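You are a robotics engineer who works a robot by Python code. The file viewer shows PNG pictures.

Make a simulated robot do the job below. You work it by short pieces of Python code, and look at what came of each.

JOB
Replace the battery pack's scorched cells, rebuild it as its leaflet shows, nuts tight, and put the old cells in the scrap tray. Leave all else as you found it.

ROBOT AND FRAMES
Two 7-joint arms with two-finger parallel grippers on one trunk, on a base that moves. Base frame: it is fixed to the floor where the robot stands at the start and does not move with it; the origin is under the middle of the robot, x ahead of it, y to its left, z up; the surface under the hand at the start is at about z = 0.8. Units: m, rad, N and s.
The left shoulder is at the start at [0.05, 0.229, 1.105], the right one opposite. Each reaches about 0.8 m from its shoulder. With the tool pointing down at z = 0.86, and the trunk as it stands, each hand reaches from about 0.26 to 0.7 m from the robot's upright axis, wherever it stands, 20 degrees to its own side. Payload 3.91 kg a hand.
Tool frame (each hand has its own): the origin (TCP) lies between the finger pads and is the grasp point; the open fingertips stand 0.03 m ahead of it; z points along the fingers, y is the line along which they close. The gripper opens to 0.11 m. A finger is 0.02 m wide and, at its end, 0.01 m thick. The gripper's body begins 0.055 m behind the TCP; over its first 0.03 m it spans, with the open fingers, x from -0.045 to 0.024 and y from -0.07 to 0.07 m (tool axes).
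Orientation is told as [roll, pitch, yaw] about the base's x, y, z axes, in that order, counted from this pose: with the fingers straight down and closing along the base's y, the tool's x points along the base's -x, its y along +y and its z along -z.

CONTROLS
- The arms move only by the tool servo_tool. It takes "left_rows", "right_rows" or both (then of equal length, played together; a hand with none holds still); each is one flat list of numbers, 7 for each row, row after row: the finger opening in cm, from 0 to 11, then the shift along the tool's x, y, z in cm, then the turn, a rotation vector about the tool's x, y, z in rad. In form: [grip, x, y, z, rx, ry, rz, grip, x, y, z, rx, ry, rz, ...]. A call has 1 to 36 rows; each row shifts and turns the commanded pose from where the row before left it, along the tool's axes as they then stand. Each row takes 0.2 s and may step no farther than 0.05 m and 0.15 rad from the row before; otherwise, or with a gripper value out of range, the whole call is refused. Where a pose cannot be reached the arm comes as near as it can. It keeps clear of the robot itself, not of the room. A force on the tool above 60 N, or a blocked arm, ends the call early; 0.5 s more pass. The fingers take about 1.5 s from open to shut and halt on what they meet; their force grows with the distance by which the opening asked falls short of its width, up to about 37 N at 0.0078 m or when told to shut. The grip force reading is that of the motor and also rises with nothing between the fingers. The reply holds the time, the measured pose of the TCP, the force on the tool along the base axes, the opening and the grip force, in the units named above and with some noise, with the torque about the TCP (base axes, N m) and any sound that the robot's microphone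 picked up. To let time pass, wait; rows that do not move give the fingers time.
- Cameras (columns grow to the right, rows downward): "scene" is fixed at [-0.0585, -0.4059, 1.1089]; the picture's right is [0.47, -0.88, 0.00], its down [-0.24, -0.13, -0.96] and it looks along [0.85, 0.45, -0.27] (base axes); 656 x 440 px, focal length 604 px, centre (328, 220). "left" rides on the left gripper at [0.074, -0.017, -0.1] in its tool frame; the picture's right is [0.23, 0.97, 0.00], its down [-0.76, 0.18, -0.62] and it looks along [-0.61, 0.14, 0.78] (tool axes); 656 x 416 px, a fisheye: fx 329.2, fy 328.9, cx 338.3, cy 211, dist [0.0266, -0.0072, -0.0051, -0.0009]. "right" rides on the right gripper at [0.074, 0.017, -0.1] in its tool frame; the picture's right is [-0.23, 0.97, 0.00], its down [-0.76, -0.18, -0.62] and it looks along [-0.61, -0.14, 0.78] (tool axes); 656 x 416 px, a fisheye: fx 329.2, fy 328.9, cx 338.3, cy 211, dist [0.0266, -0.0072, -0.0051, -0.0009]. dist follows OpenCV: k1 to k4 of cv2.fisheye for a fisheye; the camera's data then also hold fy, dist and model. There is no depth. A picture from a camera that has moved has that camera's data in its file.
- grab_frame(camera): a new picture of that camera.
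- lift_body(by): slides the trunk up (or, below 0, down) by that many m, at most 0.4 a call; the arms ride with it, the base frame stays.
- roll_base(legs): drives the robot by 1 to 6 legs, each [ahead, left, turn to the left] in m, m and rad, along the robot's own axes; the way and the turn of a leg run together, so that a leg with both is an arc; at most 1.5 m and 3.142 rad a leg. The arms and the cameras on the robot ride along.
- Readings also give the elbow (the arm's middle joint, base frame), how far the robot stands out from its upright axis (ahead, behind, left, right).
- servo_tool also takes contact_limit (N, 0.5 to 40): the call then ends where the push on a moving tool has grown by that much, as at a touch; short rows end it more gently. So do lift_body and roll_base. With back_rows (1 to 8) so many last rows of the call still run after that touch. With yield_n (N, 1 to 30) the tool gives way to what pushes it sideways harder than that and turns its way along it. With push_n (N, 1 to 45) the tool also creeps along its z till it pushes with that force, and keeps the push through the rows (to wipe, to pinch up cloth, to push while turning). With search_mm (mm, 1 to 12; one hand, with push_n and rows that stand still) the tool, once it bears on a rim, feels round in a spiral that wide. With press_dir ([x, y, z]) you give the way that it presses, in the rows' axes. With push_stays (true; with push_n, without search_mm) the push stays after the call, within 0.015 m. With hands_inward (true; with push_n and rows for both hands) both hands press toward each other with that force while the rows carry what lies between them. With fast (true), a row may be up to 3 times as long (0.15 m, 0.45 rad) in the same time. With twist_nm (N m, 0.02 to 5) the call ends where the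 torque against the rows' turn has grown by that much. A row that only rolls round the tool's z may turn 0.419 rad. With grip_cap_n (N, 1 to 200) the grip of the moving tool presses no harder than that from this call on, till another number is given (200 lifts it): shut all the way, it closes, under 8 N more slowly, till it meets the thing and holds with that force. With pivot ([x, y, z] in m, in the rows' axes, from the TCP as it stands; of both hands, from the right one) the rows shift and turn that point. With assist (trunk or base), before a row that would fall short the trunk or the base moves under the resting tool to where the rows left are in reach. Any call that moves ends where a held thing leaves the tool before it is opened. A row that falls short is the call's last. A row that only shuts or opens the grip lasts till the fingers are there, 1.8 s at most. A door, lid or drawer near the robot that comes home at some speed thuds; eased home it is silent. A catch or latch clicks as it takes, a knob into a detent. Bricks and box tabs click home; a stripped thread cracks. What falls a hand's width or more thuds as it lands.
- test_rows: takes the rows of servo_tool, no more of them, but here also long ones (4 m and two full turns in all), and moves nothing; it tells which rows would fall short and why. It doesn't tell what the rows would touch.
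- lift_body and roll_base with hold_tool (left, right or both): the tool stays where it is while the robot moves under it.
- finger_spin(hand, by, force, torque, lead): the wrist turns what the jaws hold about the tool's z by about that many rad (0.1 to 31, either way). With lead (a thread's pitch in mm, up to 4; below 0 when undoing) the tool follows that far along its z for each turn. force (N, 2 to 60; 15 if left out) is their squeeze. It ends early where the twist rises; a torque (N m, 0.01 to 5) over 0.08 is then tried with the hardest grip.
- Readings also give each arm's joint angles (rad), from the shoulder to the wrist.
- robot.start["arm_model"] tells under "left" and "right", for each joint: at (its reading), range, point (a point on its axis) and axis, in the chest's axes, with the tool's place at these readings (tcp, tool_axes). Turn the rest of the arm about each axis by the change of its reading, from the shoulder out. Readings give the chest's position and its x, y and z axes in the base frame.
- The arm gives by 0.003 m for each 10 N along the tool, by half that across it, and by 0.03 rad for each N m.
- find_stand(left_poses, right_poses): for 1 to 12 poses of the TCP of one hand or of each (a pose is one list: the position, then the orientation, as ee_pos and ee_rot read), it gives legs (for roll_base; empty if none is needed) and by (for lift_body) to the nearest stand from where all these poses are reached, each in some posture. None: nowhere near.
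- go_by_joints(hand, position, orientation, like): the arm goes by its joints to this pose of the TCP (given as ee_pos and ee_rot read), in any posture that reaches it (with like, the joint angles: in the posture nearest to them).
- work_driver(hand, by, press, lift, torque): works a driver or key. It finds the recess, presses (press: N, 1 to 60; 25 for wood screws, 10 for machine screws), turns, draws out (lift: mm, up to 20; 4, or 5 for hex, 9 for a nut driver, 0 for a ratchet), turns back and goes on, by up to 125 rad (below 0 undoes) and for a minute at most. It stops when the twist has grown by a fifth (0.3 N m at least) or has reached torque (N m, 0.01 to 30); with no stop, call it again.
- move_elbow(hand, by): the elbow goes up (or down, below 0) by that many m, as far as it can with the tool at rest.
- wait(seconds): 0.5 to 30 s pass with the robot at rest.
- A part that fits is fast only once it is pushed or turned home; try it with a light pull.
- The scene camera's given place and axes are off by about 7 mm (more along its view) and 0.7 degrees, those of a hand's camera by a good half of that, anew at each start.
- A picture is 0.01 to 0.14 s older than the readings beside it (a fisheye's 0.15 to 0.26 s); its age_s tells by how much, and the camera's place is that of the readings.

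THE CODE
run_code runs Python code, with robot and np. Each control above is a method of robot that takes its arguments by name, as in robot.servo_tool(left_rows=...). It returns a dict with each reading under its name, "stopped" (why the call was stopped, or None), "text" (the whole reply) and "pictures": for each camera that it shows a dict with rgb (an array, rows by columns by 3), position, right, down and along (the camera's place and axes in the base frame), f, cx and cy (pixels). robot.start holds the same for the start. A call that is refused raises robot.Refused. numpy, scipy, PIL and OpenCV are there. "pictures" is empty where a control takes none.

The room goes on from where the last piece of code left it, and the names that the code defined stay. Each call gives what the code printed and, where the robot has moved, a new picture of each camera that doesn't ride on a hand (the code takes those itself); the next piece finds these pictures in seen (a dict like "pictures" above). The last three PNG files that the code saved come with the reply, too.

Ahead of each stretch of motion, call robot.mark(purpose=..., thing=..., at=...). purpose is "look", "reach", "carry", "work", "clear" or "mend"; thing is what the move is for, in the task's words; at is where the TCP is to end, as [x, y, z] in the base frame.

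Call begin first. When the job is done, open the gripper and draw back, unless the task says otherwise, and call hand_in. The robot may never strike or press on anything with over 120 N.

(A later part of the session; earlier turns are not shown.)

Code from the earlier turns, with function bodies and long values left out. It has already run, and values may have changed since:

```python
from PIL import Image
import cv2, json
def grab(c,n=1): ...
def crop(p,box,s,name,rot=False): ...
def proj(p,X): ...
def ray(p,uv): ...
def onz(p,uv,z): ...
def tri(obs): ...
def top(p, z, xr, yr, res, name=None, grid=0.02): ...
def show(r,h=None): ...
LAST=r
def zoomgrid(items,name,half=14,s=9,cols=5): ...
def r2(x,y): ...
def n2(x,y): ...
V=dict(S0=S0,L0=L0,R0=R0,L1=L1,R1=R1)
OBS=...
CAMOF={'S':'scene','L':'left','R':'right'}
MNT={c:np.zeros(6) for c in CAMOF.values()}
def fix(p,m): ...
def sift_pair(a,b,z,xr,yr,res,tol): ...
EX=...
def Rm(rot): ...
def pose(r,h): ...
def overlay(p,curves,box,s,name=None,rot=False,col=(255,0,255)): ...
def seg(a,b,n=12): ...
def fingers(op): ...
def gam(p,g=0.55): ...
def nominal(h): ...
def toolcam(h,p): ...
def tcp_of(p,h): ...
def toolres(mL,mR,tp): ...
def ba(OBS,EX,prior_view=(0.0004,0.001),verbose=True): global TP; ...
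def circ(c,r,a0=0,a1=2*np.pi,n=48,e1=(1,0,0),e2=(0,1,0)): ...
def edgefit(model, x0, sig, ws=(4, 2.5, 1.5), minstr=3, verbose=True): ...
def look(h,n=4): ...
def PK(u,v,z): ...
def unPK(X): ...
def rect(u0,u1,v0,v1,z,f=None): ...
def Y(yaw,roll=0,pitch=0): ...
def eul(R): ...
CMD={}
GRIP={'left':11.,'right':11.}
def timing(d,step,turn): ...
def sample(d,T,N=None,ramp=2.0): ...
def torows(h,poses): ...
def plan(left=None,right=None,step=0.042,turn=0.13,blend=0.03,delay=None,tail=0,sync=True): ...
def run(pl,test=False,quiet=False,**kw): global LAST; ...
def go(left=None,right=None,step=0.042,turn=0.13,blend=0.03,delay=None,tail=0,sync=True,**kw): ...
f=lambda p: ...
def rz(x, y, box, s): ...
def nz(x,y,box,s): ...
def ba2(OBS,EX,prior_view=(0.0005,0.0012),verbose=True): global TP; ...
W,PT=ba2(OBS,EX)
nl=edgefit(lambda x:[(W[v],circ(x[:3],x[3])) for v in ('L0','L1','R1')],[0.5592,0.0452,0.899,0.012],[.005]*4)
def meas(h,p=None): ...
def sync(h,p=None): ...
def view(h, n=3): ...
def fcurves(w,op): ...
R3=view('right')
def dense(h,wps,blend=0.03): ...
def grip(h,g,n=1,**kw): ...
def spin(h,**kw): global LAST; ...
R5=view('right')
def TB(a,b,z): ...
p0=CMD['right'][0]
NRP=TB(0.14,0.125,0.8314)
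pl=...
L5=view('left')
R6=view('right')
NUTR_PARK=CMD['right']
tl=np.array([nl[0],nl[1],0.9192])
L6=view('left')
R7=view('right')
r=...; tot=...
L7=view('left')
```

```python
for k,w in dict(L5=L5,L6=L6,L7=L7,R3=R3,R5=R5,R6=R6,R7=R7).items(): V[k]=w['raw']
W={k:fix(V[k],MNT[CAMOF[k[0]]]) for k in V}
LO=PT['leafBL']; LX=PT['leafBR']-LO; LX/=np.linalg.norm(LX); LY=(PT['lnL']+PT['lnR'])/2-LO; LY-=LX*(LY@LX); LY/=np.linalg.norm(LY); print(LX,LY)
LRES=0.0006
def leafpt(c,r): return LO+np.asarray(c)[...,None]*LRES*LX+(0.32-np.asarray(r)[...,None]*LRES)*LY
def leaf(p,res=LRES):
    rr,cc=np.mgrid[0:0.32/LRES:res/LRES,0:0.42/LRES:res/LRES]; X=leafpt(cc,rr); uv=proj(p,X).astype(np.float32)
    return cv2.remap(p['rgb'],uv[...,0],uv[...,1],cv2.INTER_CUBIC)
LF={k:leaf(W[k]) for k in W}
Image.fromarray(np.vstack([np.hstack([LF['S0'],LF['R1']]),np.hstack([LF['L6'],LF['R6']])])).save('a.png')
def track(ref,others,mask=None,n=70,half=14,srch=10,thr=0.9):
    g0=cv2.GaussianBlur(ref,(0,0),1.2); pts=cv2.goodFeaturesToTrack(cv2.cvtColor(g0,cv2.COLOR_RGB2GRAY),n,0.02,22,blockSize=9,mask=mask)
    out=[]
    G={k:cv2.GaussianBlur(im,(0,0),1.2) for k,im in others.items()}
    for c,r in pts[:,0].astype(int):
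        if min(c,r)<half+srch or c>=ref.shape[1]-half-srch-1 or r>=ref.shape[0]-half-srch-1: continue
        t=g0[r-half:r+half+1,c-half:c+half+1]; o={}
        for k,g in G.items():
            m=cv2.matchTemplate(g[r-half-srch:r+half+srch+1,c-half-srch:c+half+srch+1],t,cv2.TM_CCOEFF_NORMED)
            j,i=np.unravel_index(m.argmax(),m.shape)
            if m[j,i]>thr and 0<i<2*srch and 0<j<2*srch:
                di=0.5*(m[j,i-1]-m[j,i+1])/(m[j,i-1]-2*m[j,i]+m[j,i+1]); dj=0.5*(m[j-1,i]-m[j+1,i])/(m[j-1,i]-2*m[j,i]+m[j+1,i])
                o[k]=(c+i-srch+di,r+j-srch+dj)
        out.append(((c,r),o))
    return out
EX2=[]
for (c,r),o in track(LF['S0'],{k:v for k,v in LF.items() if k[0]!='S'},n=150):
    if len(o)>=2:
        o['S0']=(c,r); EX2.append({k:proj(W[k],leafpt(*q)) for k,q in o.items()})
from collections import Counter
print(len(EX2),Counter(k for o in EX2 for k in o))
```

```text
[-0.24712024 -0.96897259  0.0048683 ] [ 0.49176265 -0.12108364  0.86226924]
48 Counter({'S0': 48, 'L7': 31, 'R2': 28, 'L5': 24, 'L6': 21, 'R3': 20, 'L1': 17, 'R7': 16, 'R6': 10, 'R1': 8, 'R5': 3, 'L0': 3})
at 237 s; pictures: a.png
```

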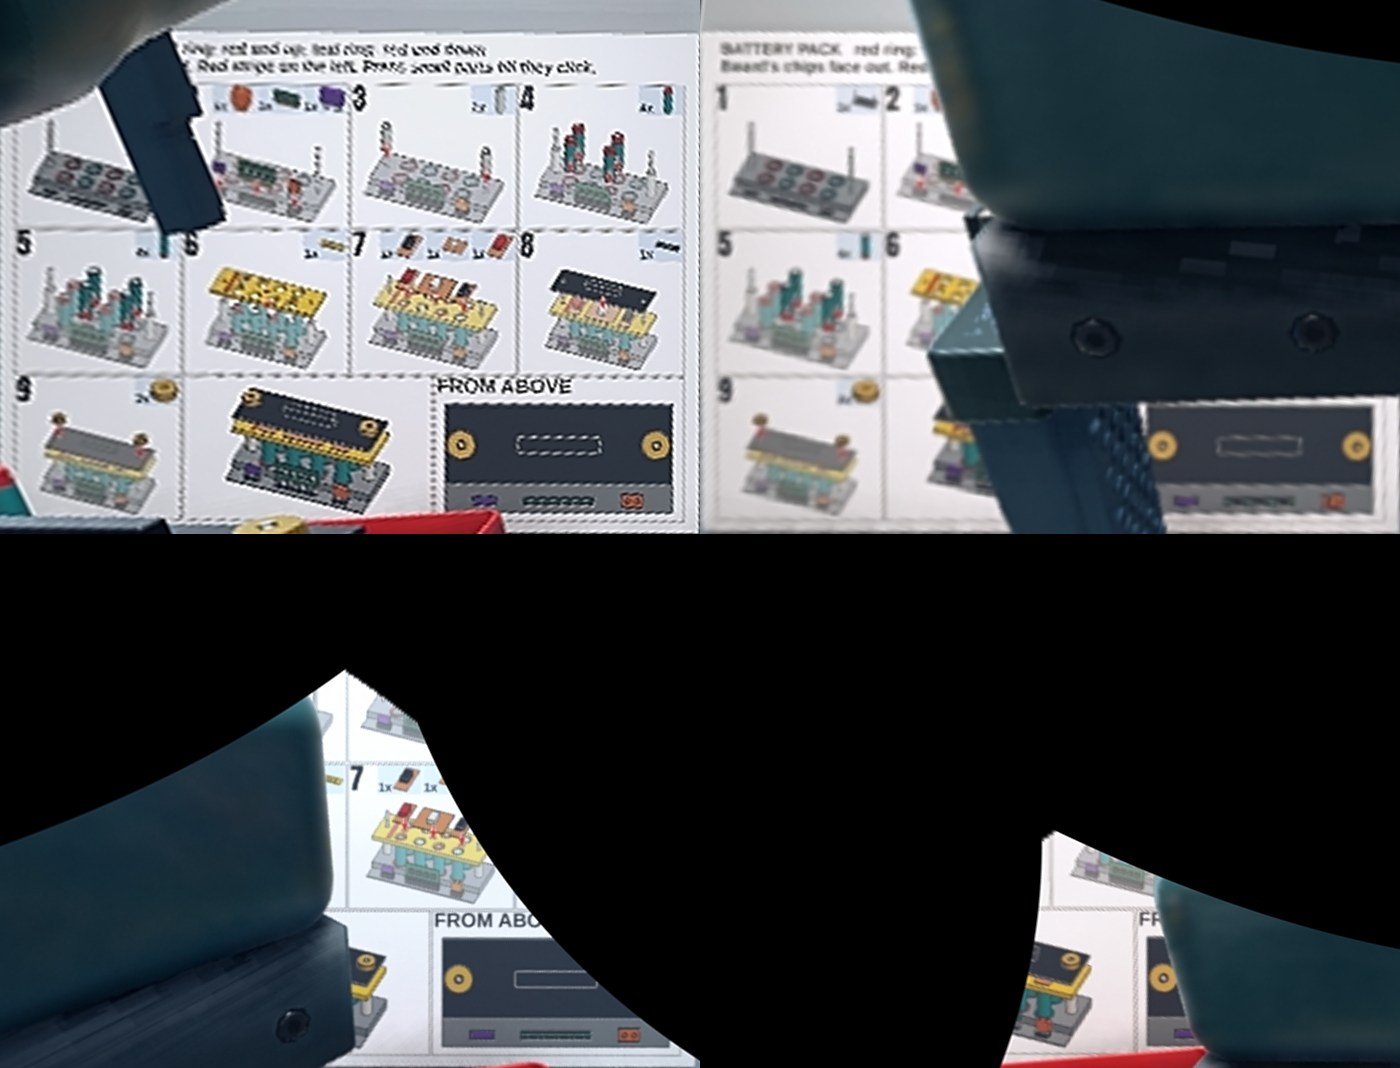

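```python
bx=(240,110,440,250)
OBS['nutL']['L6']=rz(572,466,bx,6); OBS['nutL']['L5']=r2(623,532)
OBS['covFL'].update(L6=rz(135,633,bx,6),L5=r2(496,577),L7=r2(761,586))
OBS['covBL']=dict(L6=rz(803,267,bx,6),L5=r2(695,465),L7=r2(490,566),L1=r2(704,619),R1=r2(153,664))
OBS['matFR'].update(L5=r2(367,623))
OBS['matBR']=dict(L1=r2(655,444),R1=r2(183,508),L7=r2(142,740))
OBS['sp1']['L7']=r2(64,805)
OBS['blockBL']['R6']=r2(579,751); OBS['blockBR']['R6']=r2(1076,560); OBS['blockFR']['R6']=r2(1146,687)
OBS['nutR']['R3']=rz(660,405,bx,6); OBS['covBR']['R3']=rz(441,215,bx,6); OBS['covFR']['R3']=rz(1093,567,bx,6)
it=[(f'{k} {v}',gam(V[v],0.7),uv) for k,o in OBS.items() for v,uv in o.items() if v in('L5','L6','L7','R6','R3') or k in('covBL','matBR')]
print([i[0] for i in it])
zoomgrid(it,'a.png',half=11,cols=6)
```

```text
['nutR R3', 'nutL L6', 'nutL L5', 'blockFR R6', 'blockBR R6', 'blockBL R6', 'matFR L5', 'covFR R3', 'covBR R3', 'covFL L6', 'covFL L5', 'covFL L7', 'sp1 L7', 'covBL L6', 'covBL L5', 'covBL L7', 'covBL L1', 'covBL R1', 'matBR L1', 'matBR R1', 'matBR L7']
at 237 s; pictures: a.png
```

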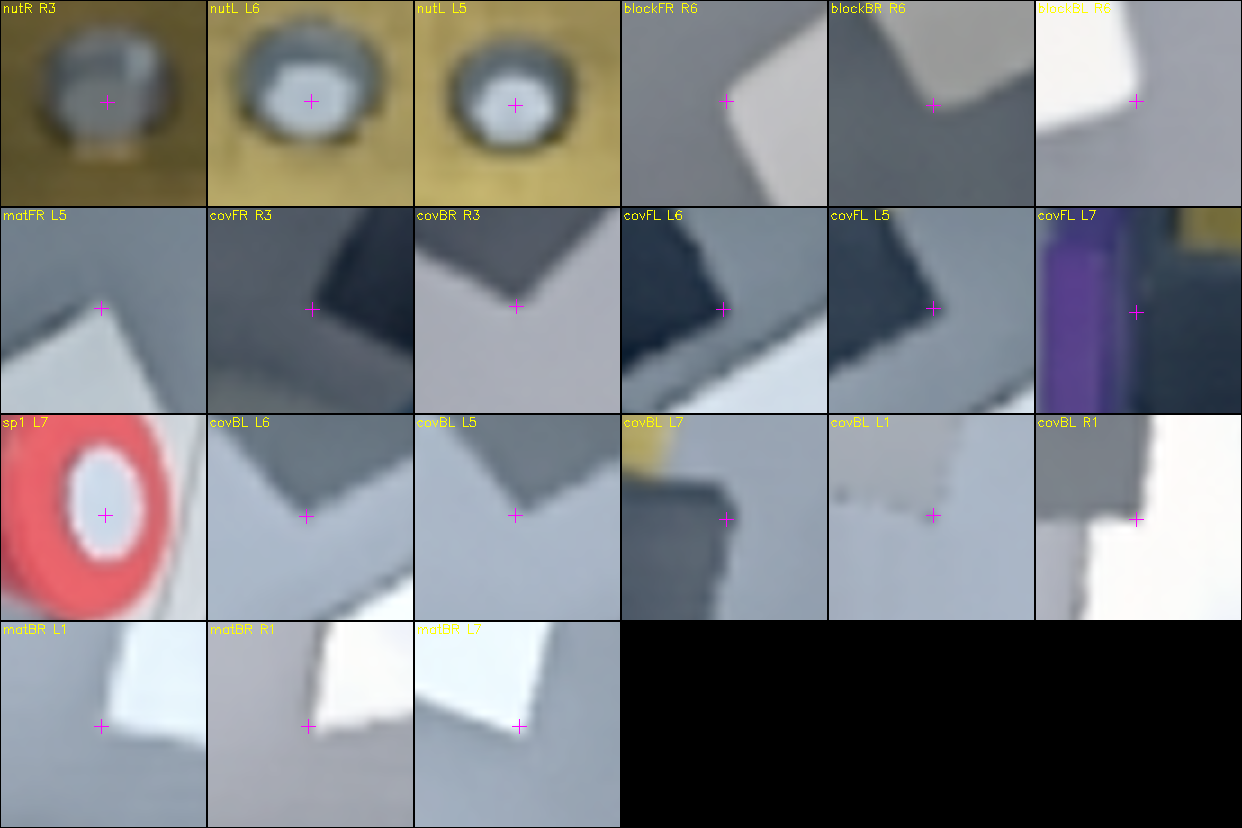

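```python
cor={('nutR','R3'):(-4,5),('nutL','L6'):(0,0),('nutL','L5'):(-1,3),('blockFR','R6'):(-6,-6),('blockBR','R6'):(1,10),('blockBL','R6'):(5,4),('matFR','L5'):(4,-7),
('covFR','R3'):(0,0),('covBR','R3'):(3,2),('covFL','L6'):(7,3),('covFL','L5'):(8,2),('sp1','L7'):(1,-12),('covBL','L6'):(-1,2),('covBL','L5'):(7,3),('covBL','L7'):(9,-10),('covBL','L1'):(3,6),('covBL','R1'):(4,1),
('matBR','L1'):(3,0),('matBR','R1'):(4,7),('matBR','L7'):(4,12)}
del OBS['covFL']['L7']
for (k,v),d in cor.items(): OBS[k][v]=(OBS[k][v][0]+d[0]/9,OBS[k][v][1]+d[1]/9)
import time; t0=time.time()
W,PT=ba2(OBS,EX+EX2); print(time.time()-t0)
```

```text
scene [ -6.9   7.2   1.5  -1.5 -10.4  -1.3] +- [1.1 1.1 1.2 1.5 1.4 1.4]
left [-1.9  1.1 -2.8 -1.4  1.4  1.9] +- [0.2 0.3 0.5 1.2 1.1 1. ]
right [ 2.6 -2.4 -8.3 -4.6 -0.7  4.5] +- [0.2 0.3 0.5 1.2 1.2 1. ]
tool [ 0.0234 -0.0635  0.0455  0.025   0.0094  0.0299  0.0002  0.0556] [ 0.   0.1 -0.4 -0.  -0.7 -0.2  0.4  0.2  1.1  0.1  0.8  0.9 -0.2  0.6
 -0.3 -0.1  0.1  0.1 -0.5 -0.3 -0.3 -0.  -0.1  0.2 -0.4  0.2  0.8 -1.3
 -0.1  0.2  0.3  0.6] kp [ 0.5  0.8  0.6 -1.1]
L0 [-0.3  0.2 -0.2  0.3  0.2 -0.4]
L1 [ 0.8 -0.5 -0.8  0.7  1.2  0.9]
L5 [-0.3 -0.2  0.1 -0.  -0.1 -0.6]
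L6 [-0.5 -0.4 -0.4  0.2 -1.   0.1]
L7 [ 0.7  0.1  0.7 -0.4 -0.5 -0.1]
R0 [-0.1  0.2  0.3 -0.7 -0.5 -0.1]
R1 [-0.3  0.5 -0.9 -0.6  1.2 -0.5]
R2 [ 0.2 -0.3  0.1 -0.2 -0.1  0.7]
R3 [ 0.4  0.2  0.3 -0.3  0.   1. ]
R5 [ 0.1  0.2 -0.  -0.3  0.  -0.1]
R6 [ 1.  -0.  -0.6  0.4  0.4 -0.4]
R7 [-0.2 -0.7  0.4  1.4 -0.9 -0.8]
S0 [-0.  0.  0. -0. -0.  0.]
nutR [ 0.5165 -0.1123  0.9007] {'S0': [0.2, -0.2], 'L0': [-0.1, 0.4], 'R0': [-0.2, 0.1], 'L1': [-0.1, -0.2], 'R1': [-0.2, 0.2], 'R2': [-0.0, -0.4], 'R3': [-0.0, -0.0]}
nutL [0.5586 0.0461 0.9009] {'S0': [-0.2, -0.2], 'L0': [0.3, 0.4], 'L1': [0.2, -0.0], 'R1': [0.3, -0.2], 'L6': [0.0, -0.2], 'L5': [-0.3, -0.1]}
blockFR [ 0.4412 -0.2833  0.8247] {'S0': [-0.1, 0.1], 'L0': [0.5, -0.1], 'R0': [0.2, 0.4], 'L1': [0.3, 0.2], 'R1': [-0.4, 0.1], 'R2': [0.2, -0.0], 'R6': [-0.3, -0.1]}
blockBR [ 0.4739 -0.2898  0.8251] {'S0': [0.1, -0.2], 'R0': [0.1, -0.2], 'L1': [0.3, -0.0], 'R1': [-0.4, -0.3], 'R6': [0.1, 0.1]}
blockBL [ 0.4956 -0.183   0.8251] {'S0': [0.2, 0.3], 'L0': [-0.3, -0.3], 'R0': [0.1, -0.2], 'L1': [-0.5, 0.1], 'R1': [-0.1, 0.2], 'R6': [0.2, -0.0]}
blockFL [ 0.4625 -0.1759  0.8252] {'S0': [-0.0, 0.0], 'L0': [-0.1, 0.0], 'R0': [0.2, -0.2], 'R1': [-0.0, -0.1], 'R2': [0.1, 0.2]}
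matFR [0.4927 0.1299 0.8022] {'S0': [-0.1, -0.0], 'L0': [-0.1, -0.1], 'R0': [-0.0, -0.2], 'L1': [-0.1, 0.2], 'L5': [0.0, 0.1]}
covFR [ 0.4816 -0.1169  0.8869] {'S0': [0.0, -0.2], 'L0': [-0.4, -0.5], 'R0': [-0.1, 0.3], 'L1': [-0.1, -0.4], 'R1': [-0.1, 0.0], 'R2': [-0.0, -0.1], 'R3': [0.3, -0.2]}
covBR [ 0.5443 -0.1336  0.8873] {'S0': [-0.3, 0.1], 'L0': [0.3, 0.4], 'R0': [-0.1, -0.3], 'L1': [0.0, -0.3], 'R1': [-0.1, 0.1], 'R2': [0.1, -0.0], 'R3': [-0.1, 0.2]}
covFL [0.5305 0.0676 0.8869] {'S0': [0.3, 0.8], 'L0': [0.0, 0.3], 'R0': [0.2, 0.1], 'L1': [-0.6, 0.0], 'R1': [0.4, -0.8], 'L6': [-0.0, 0.1], 'L5': [-0.1, 0.1]}
tableFR [ 0.3826 -0.3202  0.7992] {'S0': [-0.1, 0.3], 'R0': [-0.3, 0.4], 'R1': [0.6, 0.3], 'R2': [-0.6, 0.0]}
leafBR [ 0.7154 -0.2305  0.8049] {'S0': [0.0, -0.1], 'L1': [0.2, -0.2], 'R1': [-0.0, 0.1]}
leafBL [0.8181 0.176  0.8036] {'L1': [-0.1, 0.2], 'R1': [-0.0, -0.3]}
sp1 [0.7357 0.114  0.868 ] {'S0': [-0.1, -0.1], 'L1': [0.2, 0.1], 'R1': [0.0, 0.5], 'L7': [-0.3, 0.0]}
sp2 [0.7451 0.162  0.8676] {'S0': [-0.0, -0.0], 'L1': [-0.0, 0.0], 'R1': [-0.0, -0.1]}
sp3 [0.7053 0.2185 0.8682] {'S0': [0.1, 0.1], 'L1': [-0.1, 0.0], 'R0': [0.2, -0.0]}
lnL [ 0.7761 -0.0988  0.8508] {'S0': [0.0, 0.0], 'L1': [0.1, 0.1], 'R1': [0.2, -0.1], 'R2': [-0.1, 0.2]}
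lnR [ 0.7482 -0.2118  0.8503] {'S0': [-0.1, 0.1], 'R1': [-0.1, 0.1]}
ringnut [ 0.2565 -0.5523  0.825 ] {'R0': [0.2, 0.0], 'R1': [-0.3, -0.2], 'R2': [0.2, 0.1]}
covBL [0.5936 0.0508 0.8869] {'L6': [-0.1, 0.1], 'L5': [0.3, -0.3], 'L7': [0.5, 0.1], 'L1': [-0.1, -0.4], 'R1': [0.2, -0.2]}
matBR [0.76   0.0757 0.803 ] {'L1': [-0.2, 0.0], 'R1': [0.0, -0.1], 'L7': [0.0, -0.1]}
5.88149881362915
at 237 s; pictures: none, as the robot has not moved
```

```python
SR=np.array([0.5164,-0.1123]); SL=np.array([0.5586,0.0461]); C=(SR+SL)/2; YAW=-np.arctan2(*(SL-SR)); print(C,YAW,np.linalg.norm(SL-SR))
top(gam(W['L1'],1.6),0.812,(0.48,0.82),(0.04,0.36),0.00033,'a.png',0.02)
top(gam(W['L5'],1.6),0.812,(0.48,0.82),(0.04,0.36),0.00033,'b.png',0.02)
crop(dict(rgb=leaf(W['L6'],0.0002)),(1000,650,1600,1150),2,'c.png')
```

```text
[ 0.5375 -0.0331] -0.2603666168381608 0.16392498284276255
at 237 s; pictures: a.png, b.png, c.png
```

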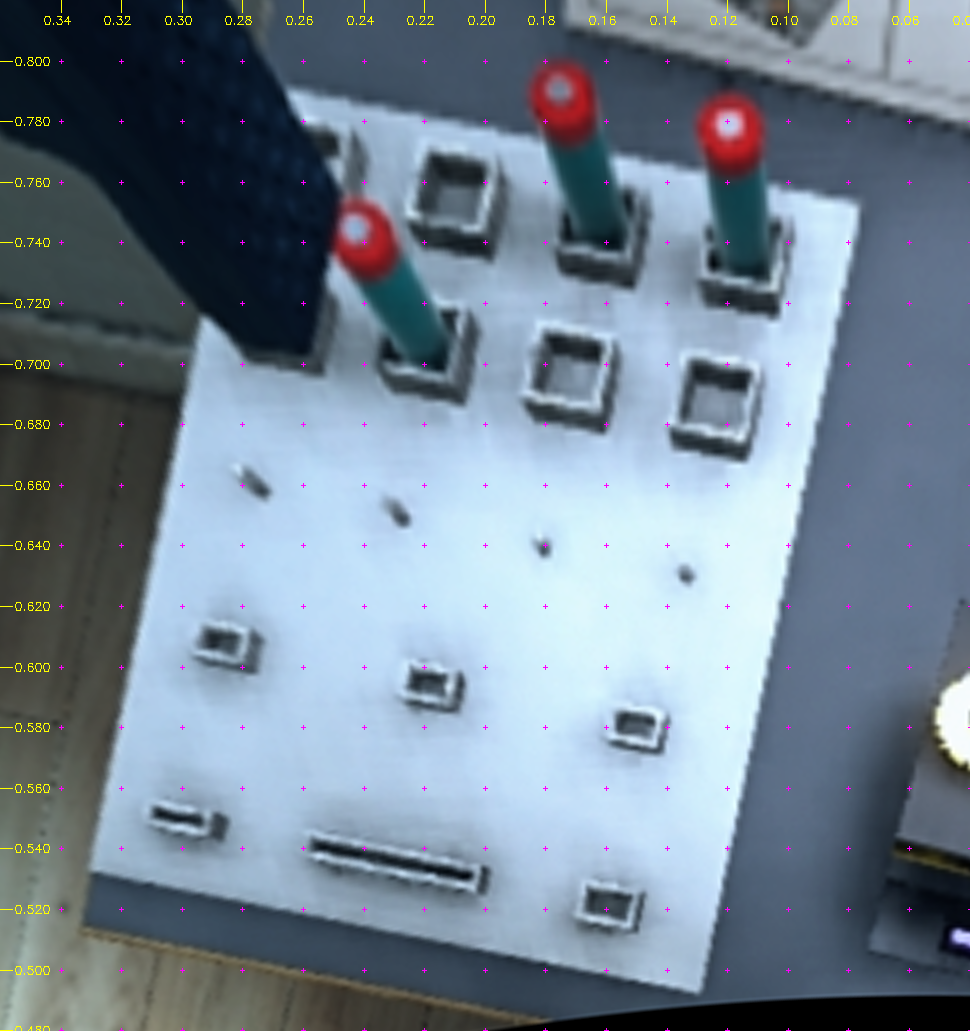

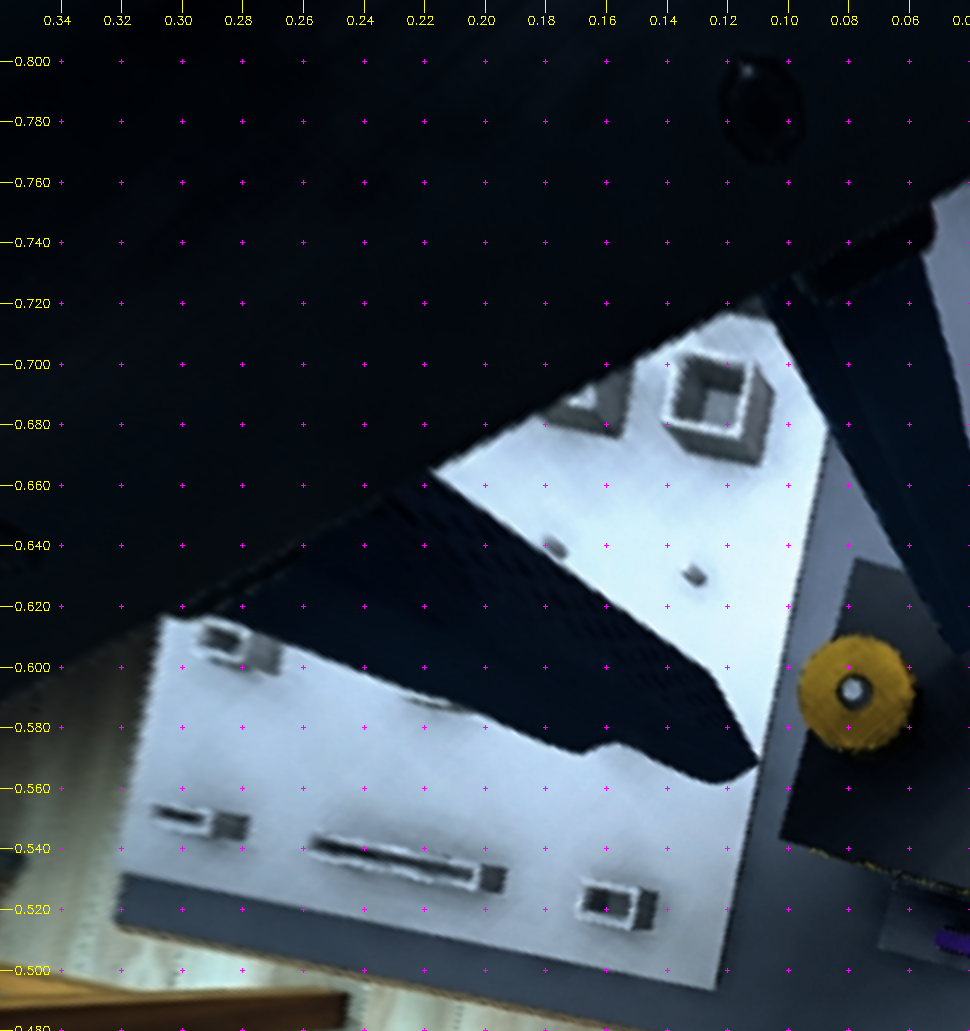

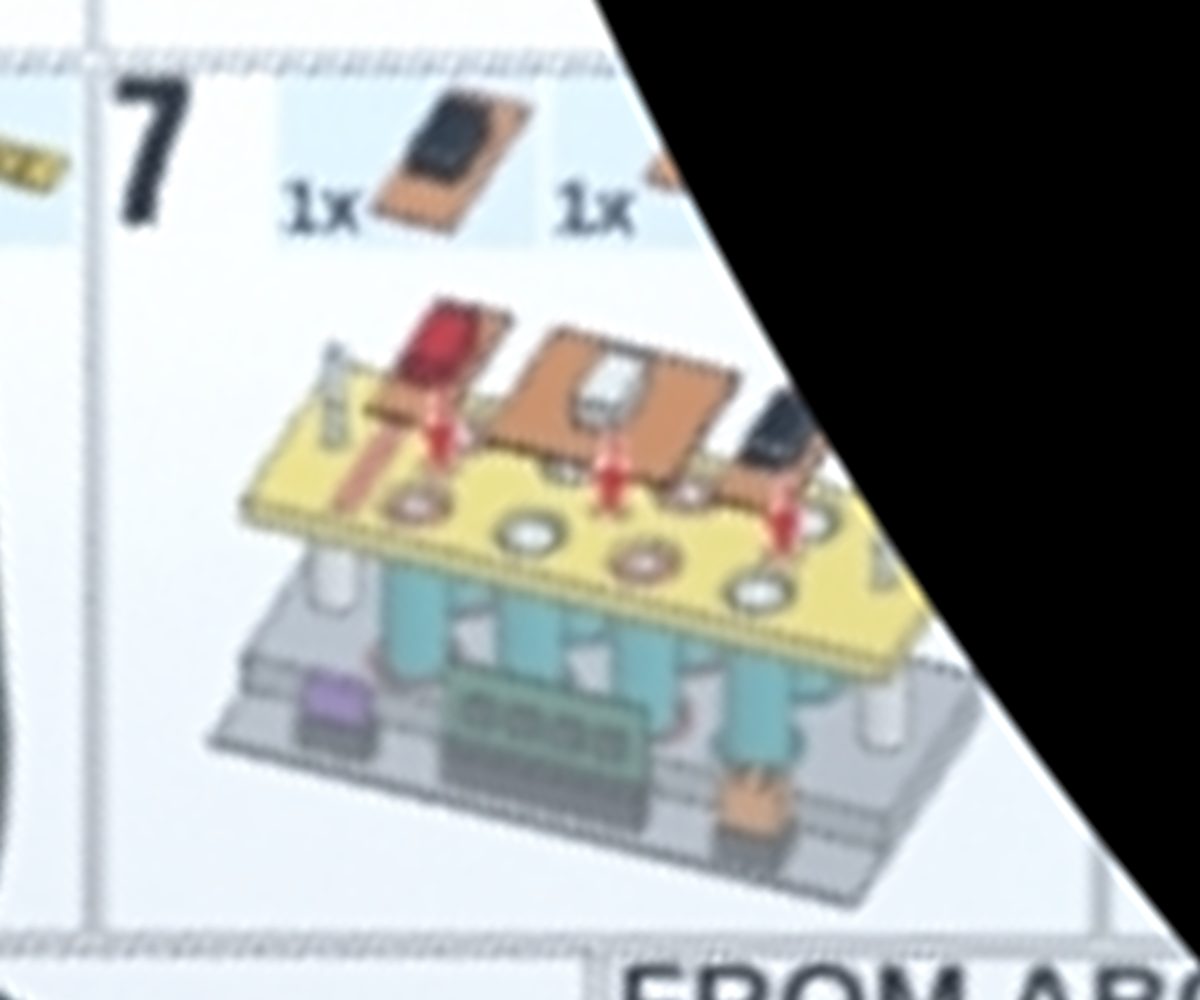

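```python
def cyl(p,c,r,z0,z1,n=8):
    # the two outlines of an upright cylinder as camera p sees it
    d=np.array(c[:2])-p['position'][:2]; D=np.linalg.norm(d); d/=D; nn=np.array([-d[1],d[0]]); a=np.arcsin(min(r/D,.99))
    return [seg(np.r_[np.array(c[:2])+r*(s*np.cos(a)*nn-np.sin(a)*d),z0],np.r_[np.array(c[:2])+r*(s*np.cos(a)*nn-np.sin(a)*d),z1],n) for s in (1,-1)]
pin=np.array([0.6325,0.1335,0.809])
tiles=[]
for v in ('L6','L5','L1','S0','R1'):
    uv=proj(W[v],pin-[0,0,0.003]).round().astype(int)
    tiles.append(overlay(W[v],[circ(pin,0.002),circ([pin[0],pin[1],0.8025],0.002)],(uv[0]-10,uv[1]-10,uv[0]+10,uv[1]+10),13))
Image.fromarray(np.hstack(tiles)).save('a.png')
hd=edgefit(lambda x:[(W[v],c) for v in ('L1','R1','S0') for c in rect(x[0]-x[2],x[0]+x[2],x[1]-x[3],x[1]+x[3],x[4])],[0,0,0.006,0.034,0.90],[.002]*5,ws=(2,1.5,1))
tl=toolcam('left',L7); tl=fix(tl,MNT['left'])
x=edgefit(lambda x:[(tl,circ([x[0],x[1],x[2]],0.012,a0,a0+1.9,20)) for a0 in (-0.95,np.pi-0.95)]+[(tl,circ([x[0],x[1],x[2]+0.008],0.012,-0.8,0.8,20))],[0,0,0.0195],[.001,.001,.003],ws=(4,2.5,1.5))
overlay(gam(tl),[circ(x,0.012),circ(x+[0,0,0.008],0.012),circ(x,0.0035)]+fingers(0.0235),(290,120,400,220),8,'b.png',True);
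```

```text
fit [-1.000e-04 -0.000e+00  5.600e-03  3.370e-02  9.009e-01] med px [0.5, 0.17, 0.24, 0.02, 0.1, 0.03, 0.55, 0.18, 0.01, 0.22, 0.23, 0.01]
fit [-0.0004 -0.0001  0.0205] med px [0.22, 0.19, 0.18]
at 237 s; pictures: a.png, b.png
```

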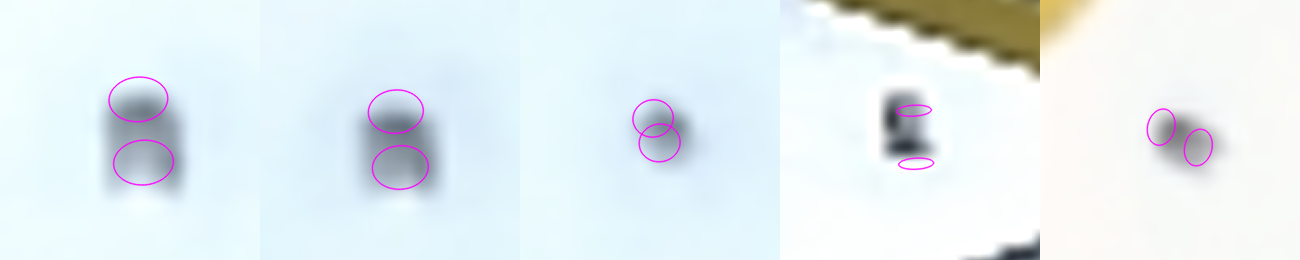

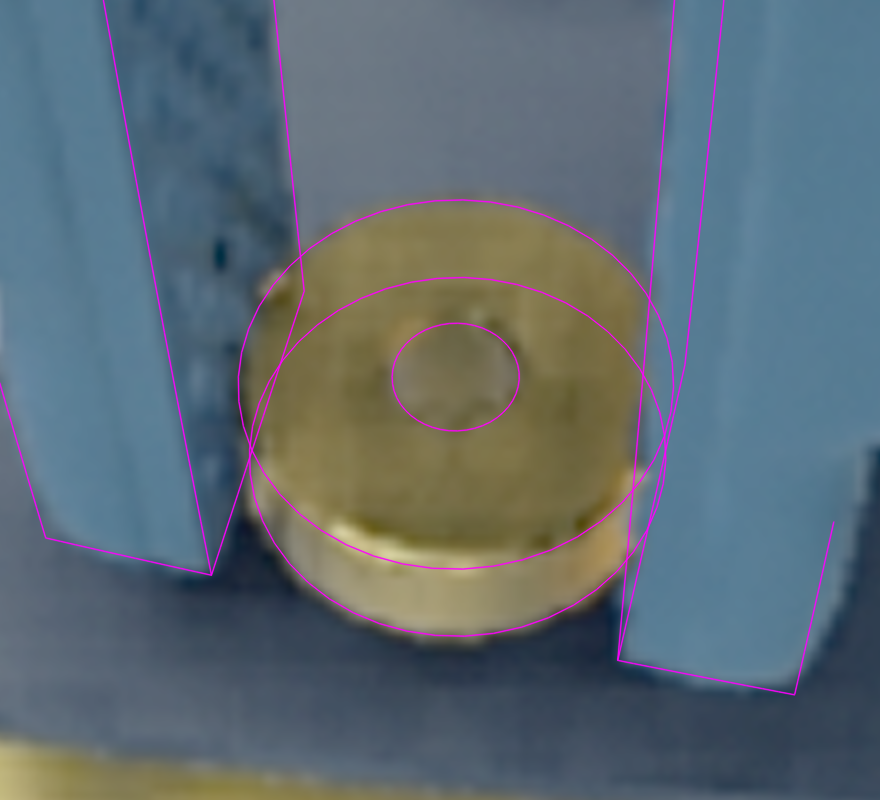

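```python
pin=np.array([0.6343,0.134,0.810])
p0=CMD['left'][0]; YB=YAW+np.pi; GRIP['left']=0
sync('right'); pr=CMD['right'][0]
tl=np.array([pin[0],pin[1],0.868])
pl=plan(left=[(p0+[0,0,0.03],None,0),(np.r_[pin[:2]-[0.005,0.006],0.95],Y(YB+0.35),0),(tl,Y(YB),0)],
        right=[([pr[0],pr[1]+0.02,0.965],None,8.6),(PK(0,-0.01,0.965),Y(YAW)),(PK(0,0,0.942),Y(YAW))],delay={'right':5},blend=0.025,tail=1)
run(pl,test=True)
robot.mark(purpose='carry',thing='left nut',at=[float(pin[0]),float(pin[1]),0.835])
run(pl)
L8=view('left'); R8=view('right')
t,R=L8['tcp']; print(t,eul(R))
overlay(gam(L8,1.0),[circ(pin,0.0024),circ([pin[0],pin[1],0.8025],0.0024)],(290,80,400,200),7,'a.png',True)
overlay(gam(R8,0.7),rect(-.0325,.0325,-.0955,.0955,0.887)+rect(-.0056,.0056,-.0337,.0337,0.901)+fcurves(R8,0.086),(0,0,656,416),2,'b.png',True);
```

```text
sync right [ 0.5473 -0.224   0.8828] [-0.0029 -0.0005 -0.2594] d mm [0.8 1.4 0.3]
every row is in reach
left pos [0.6328 0.1358 0.8662] rot [-0.001, 0.0, 2.881] err mm [-1.5  1.8 -1.8] mrad [ 1. -0. -0.] F [0.3, 0.2, -0.9] T [-0.01, 0.01, -0.01] open 0.0222 gf 35.8 q [1.307, 0.838, -1.391, 1.805, -1.745, 1.595, 0.887]
right pos [ 0.5372 -0.0317  0.9444] rot [-0.003, 0.0, -0.259] err mm [-0.3  1.4  2.4] mrad [-3.  1.  1.] F [0.5, 0.4, -0.3] T [0.01, 0.01, -0.01] open 0.0856 gf 0.1 q [1.531, 0.18, -1.443, 1.7, -1.595, 1.698, -1.564]
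15 rows; stopped: None ['t: 240.0', "left joints allow a turn about the tool's z of: [3.84, -2.094]", "right joints allow a turn about the tool's z of: [4.538, -1.396]"]
[0.63264013 0.13493285 0.86648529] [-8.99751611e-04 -5.74679497e-04  2.88145985e+00]
at 240 s; pictures: scene, a.png, b.png
```

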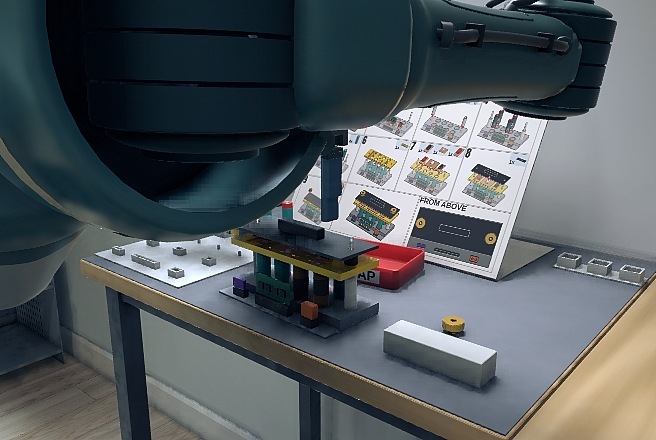

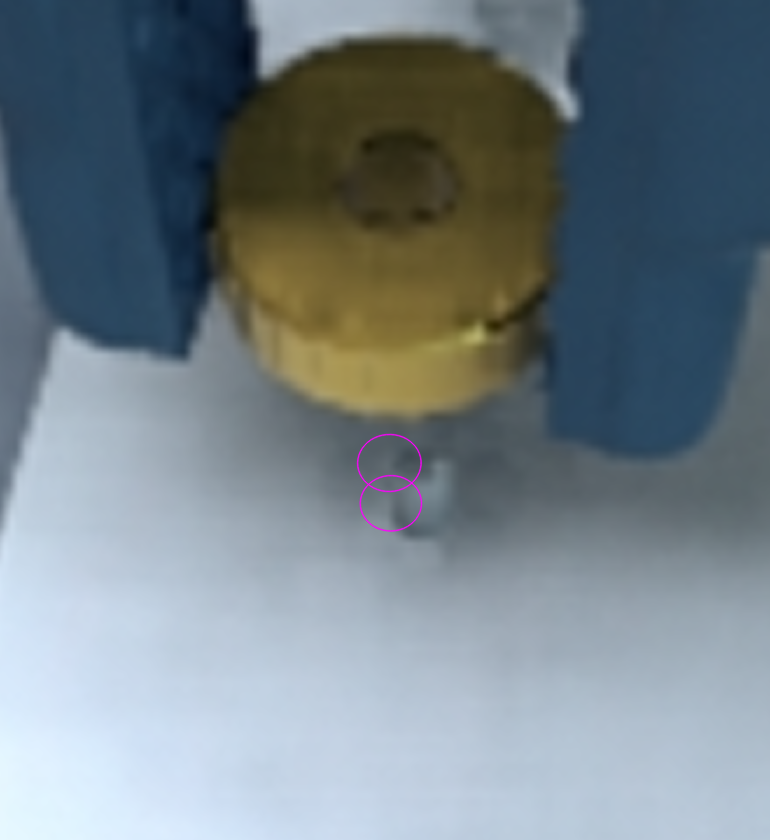

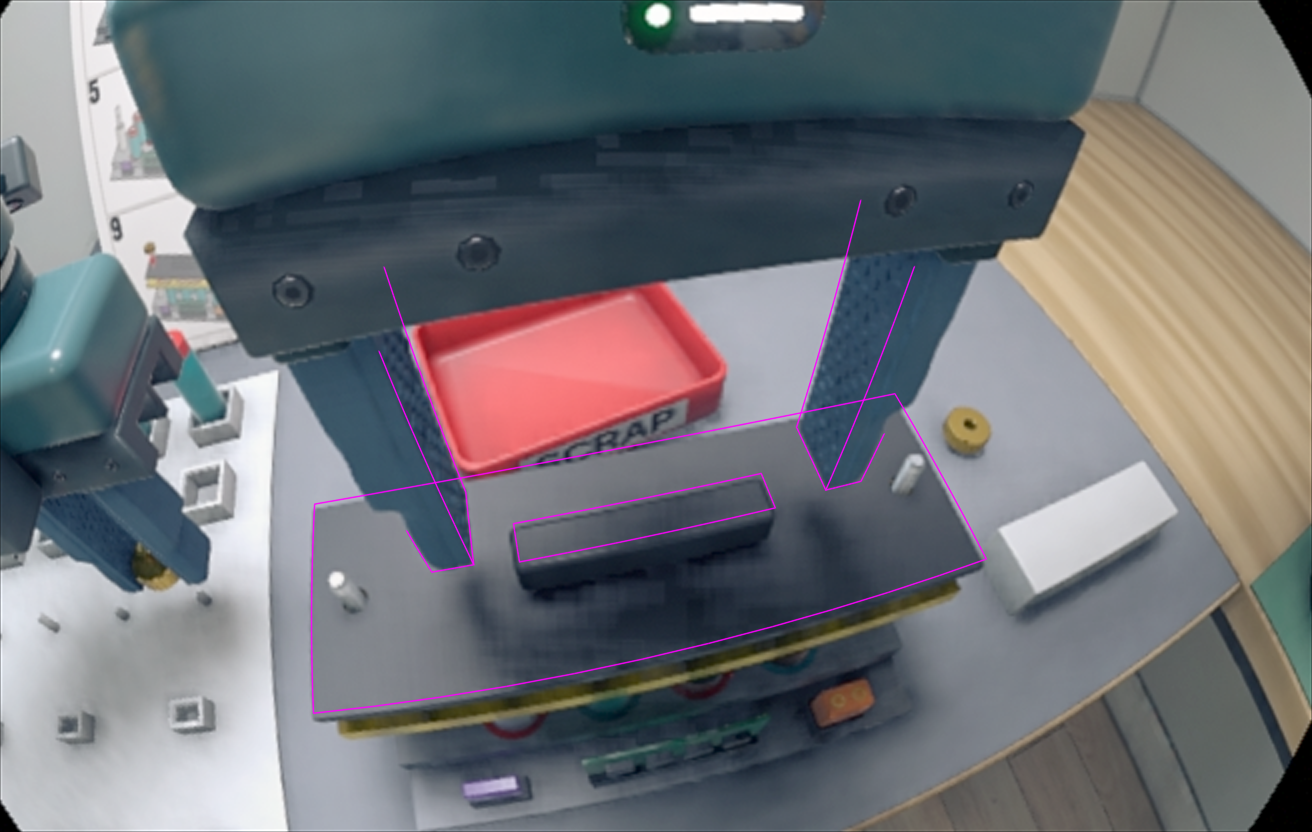

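```python
bx=(290,80,400,200)
pb=onz(L8,rz(424,512,bx,7),0.8025); print(pb)
CMD['left']=L8['tcp']
tl=np.array([pb[0],pb[1],0.8335])+Y(YB)@np.array([0.0004,0,0])
robot.mark(purpose='carry',thing='left nut',at=[float(a) for a in tl])
go(left=[(np.r_[tl[:2],0.849],Y(YB),0),(tl-[0,0,0.001],Y(YB),0)],step=0.005,contact_limit=3)
L9=view('left'); R9=view('right'); print(L9['tcp'][0])
a=overlay(gam(L9,1.0),[],(290,100,400,200),6,None,True); b=overlay(R9,[],(540,80,650,180),6,None,True); Image.fromarray(np.hstack([a,b])).save('a.png')
```

```text
[0.63519134 0.13660994 0.8025    ]
left pos [0.637  0.1362 0.8415] rot [-0.001, 0.0, 2.883] err mm [ 1.4 -0.3  9. ] mrad [ 1. -0.  2.] F [0.3, -0.7, 0.3] T [0.01, 0.01, 0.01] open 0.0222 gf 36.2 q [1.278, 0.829, -1.431, 1.768, -1.78, 1.532, 0.869]
9 rows; stopped: stopped in row 8 (left hand): the force on the tool changed by as much as was asked; the commanded pose now lies on the row's line, as far along as the tool got ['t: 242.1', "left joints allow a turn about the tool's z of: [3.84, -2.094]", "stopped in row 8 (left hand): the force on the tool changed by as much as was asked; the commanded pose now lies on the row's line, as far along as the tool got"]
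[0.6372273  0.13572464 0.84164483]
at 242 s; pictures: scene, a.png
```

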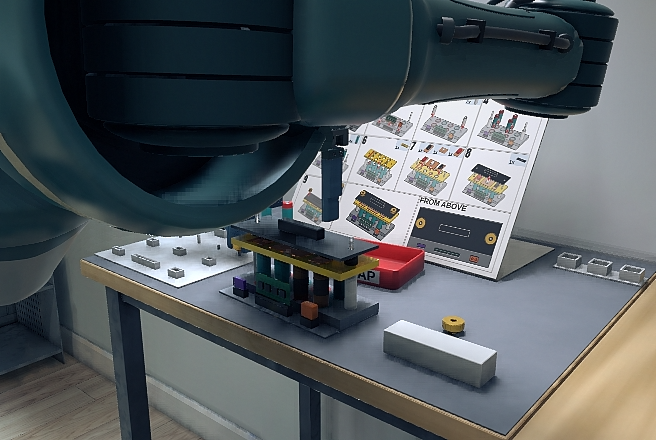

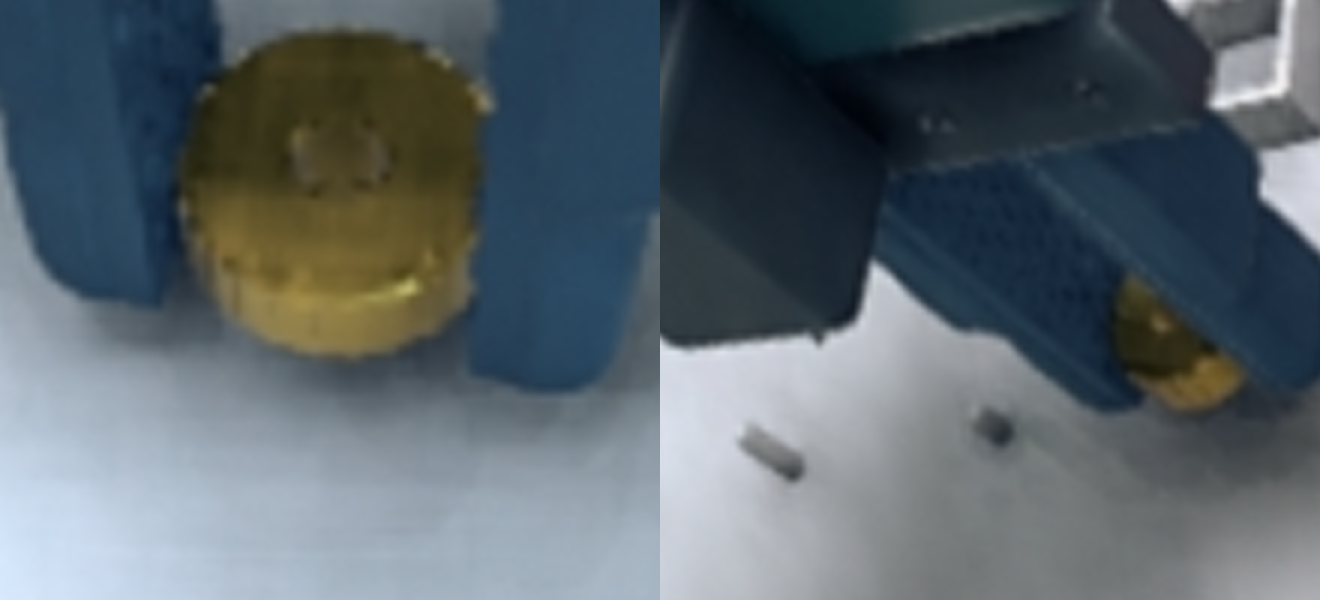

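```python
CMD['left']=L9['tcp']
robot.mark(purpose='carry',thing='left nut',at=[0.635,0.136,0.834])
go(left=[([0.6350,0.1360,0.8422],Y(YB),0),([0.6350,0.1360,0.8335],Y(YB),0)],step=0.003,blend=0.0005,contact_limit=3)
L9=view('left'); print(L9['tcp'][0])
overlay(gam(L9,1.0),[],(290,100,400,200),6,'a.png',True);
```

```text
left pos [0.6352 0.1371 0.8343] rot [-0.001, 0.0, 2.883] err mm [0.2 1.1 0.8] mrad [ 1. -0.  2.] F [1.0, -0.2, -0.5] T [0.02, 0.05, -0.01] open 0.0222 gf 36.1 q [1.264, 0.831, -1.438, 1.772, -1.792, 1.518, 0.873]
6 rows; stopped: None ['t: 243.5', "left joints allow a turn about the tool's z of: [3.84, -2.094]"]
[0.63541566 0.13623286 0.83427722]
at 244 s; pictures: scene, a.png
```

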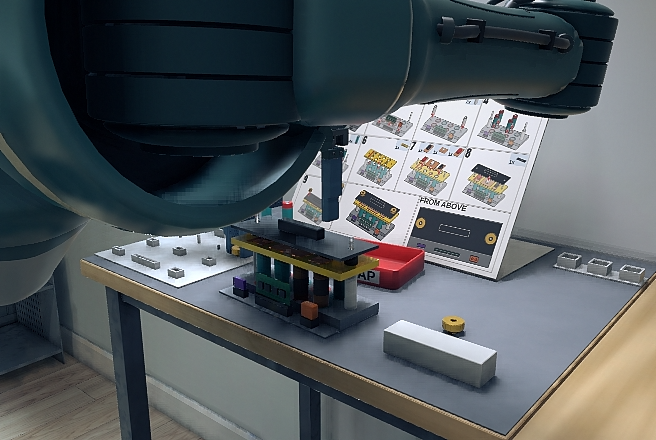

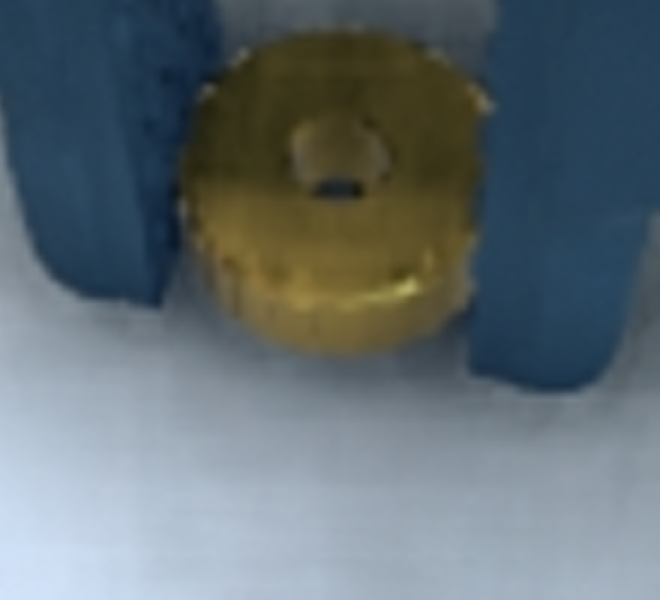

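```python
NUTL_PARK=meas('left')
robot.mark(purpose='clear',thing='left nut',at=[0.635,0.136,0.9])
grip('left',3.8,1,quiet=True)
robot.mark(purpose='reach',thing='cover',at=[float(a) for a in PK(0,0,0.919)])
go(left=[(CMD['left'][0]+[0,0,0.07],None,3.8)],right=[(PK(0,0,0.9188),Y(YAW))],step=0.02,tail=1)
R10=view('right'); print(R10['tcp'][0],unPK(R10['tcp'][0]))
hd=edgefit(lambda x:[(R10,c) for c in rect(x[0]-.0056,x[0]+.0056,x[1]-.0337,x[1]+.0337,0.901)+rect(x[0]-.0325,x[0]+.0325,x[1]-.0955,x[1]+.0955,0.887)],[0,0],[.003]*2,ws=(3,2,1))
grip('right',0,1)
R11=view('right'); COVER_ON=R11['tcp']; COVER_CMD=CMD['right']; print(unPK(COVER_ON[0]),eul(COVER_ON[1]))
overlay(gam(R11,0.7),rect(-.0325,.0325,-.0955,.0955,0.887)+rect(-.0056,.0056,-.0337,.0337,0.901)+fcurves(R11,0.067),(0,0,656,416),2,'b.png',True);
```

```text
left pos [0.6356 0.1356 0.9037] rot [0.0, -0.001, 2.877] err mm [ 0.6 -0.4  0.2] mrad [ 0.  1. -4.] F [0.2, 0.0, -1.2] T [-0.02, 0.02, 0.03] open 0.0385 gf 0.1 q [1.372, 0.841, -1.365, 1.812, -1.686, 1.658, 0.885]
right pos [ 0.538  -0.0334  0.9207] rot [-0.002, 0.0, -0.259] err mm [ 0.5 -0.3  1.9] mrad [-2.  1.  1.] F [-0.4, -0.3, 0.0] T [0.02, 0.03, -0.02] open 0.0856 gf 0.2 q [1.491, 0.187, -1.48, 1.705, -1.641, 1.658, -1.567]
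7 rows; stopped: None ['t: 245.6', "left joints allow a turn about the tool's z of: [3.84, -2.094]", "right joints allow a turn about the tool's z of: [4.538, -1.396]"]
[ 0.53782153 -0.03327176  0.92098009] [ 3.54906866e-04 -8.31975376e-05  9.20980094e-01]
fit [-0.0005  0.0005] med px [0.42, 0.31, 0.38, 0.28, 0.79, 0.31, 0.22, 0.2]
right pos [ 0.538  -0.0334  0.9207] rot [-0.002, 0.0, -0.259] err mm [ 0.5 -0.3  1.9] mrad [-2.  1.  1.] F [-0.6, -0.1, 0.5] T [0.01, 0.02, 0.01] open 0.069 gf 36.5 q [1.489, 0.187, -1.48, 1.705, -1.641, 1.658, -1.567]
1 rows; stopped: None ['t: 246.7', "right joints allow a turn about the tool's z of: [4.538, -1.396]"]
[ 4.08142191e-04 -8.74423748e-05  9.21018737e-01] [-0.00188128  0.00063679 -0.25975836]
at 247 s; pictures: scene, b.png
```

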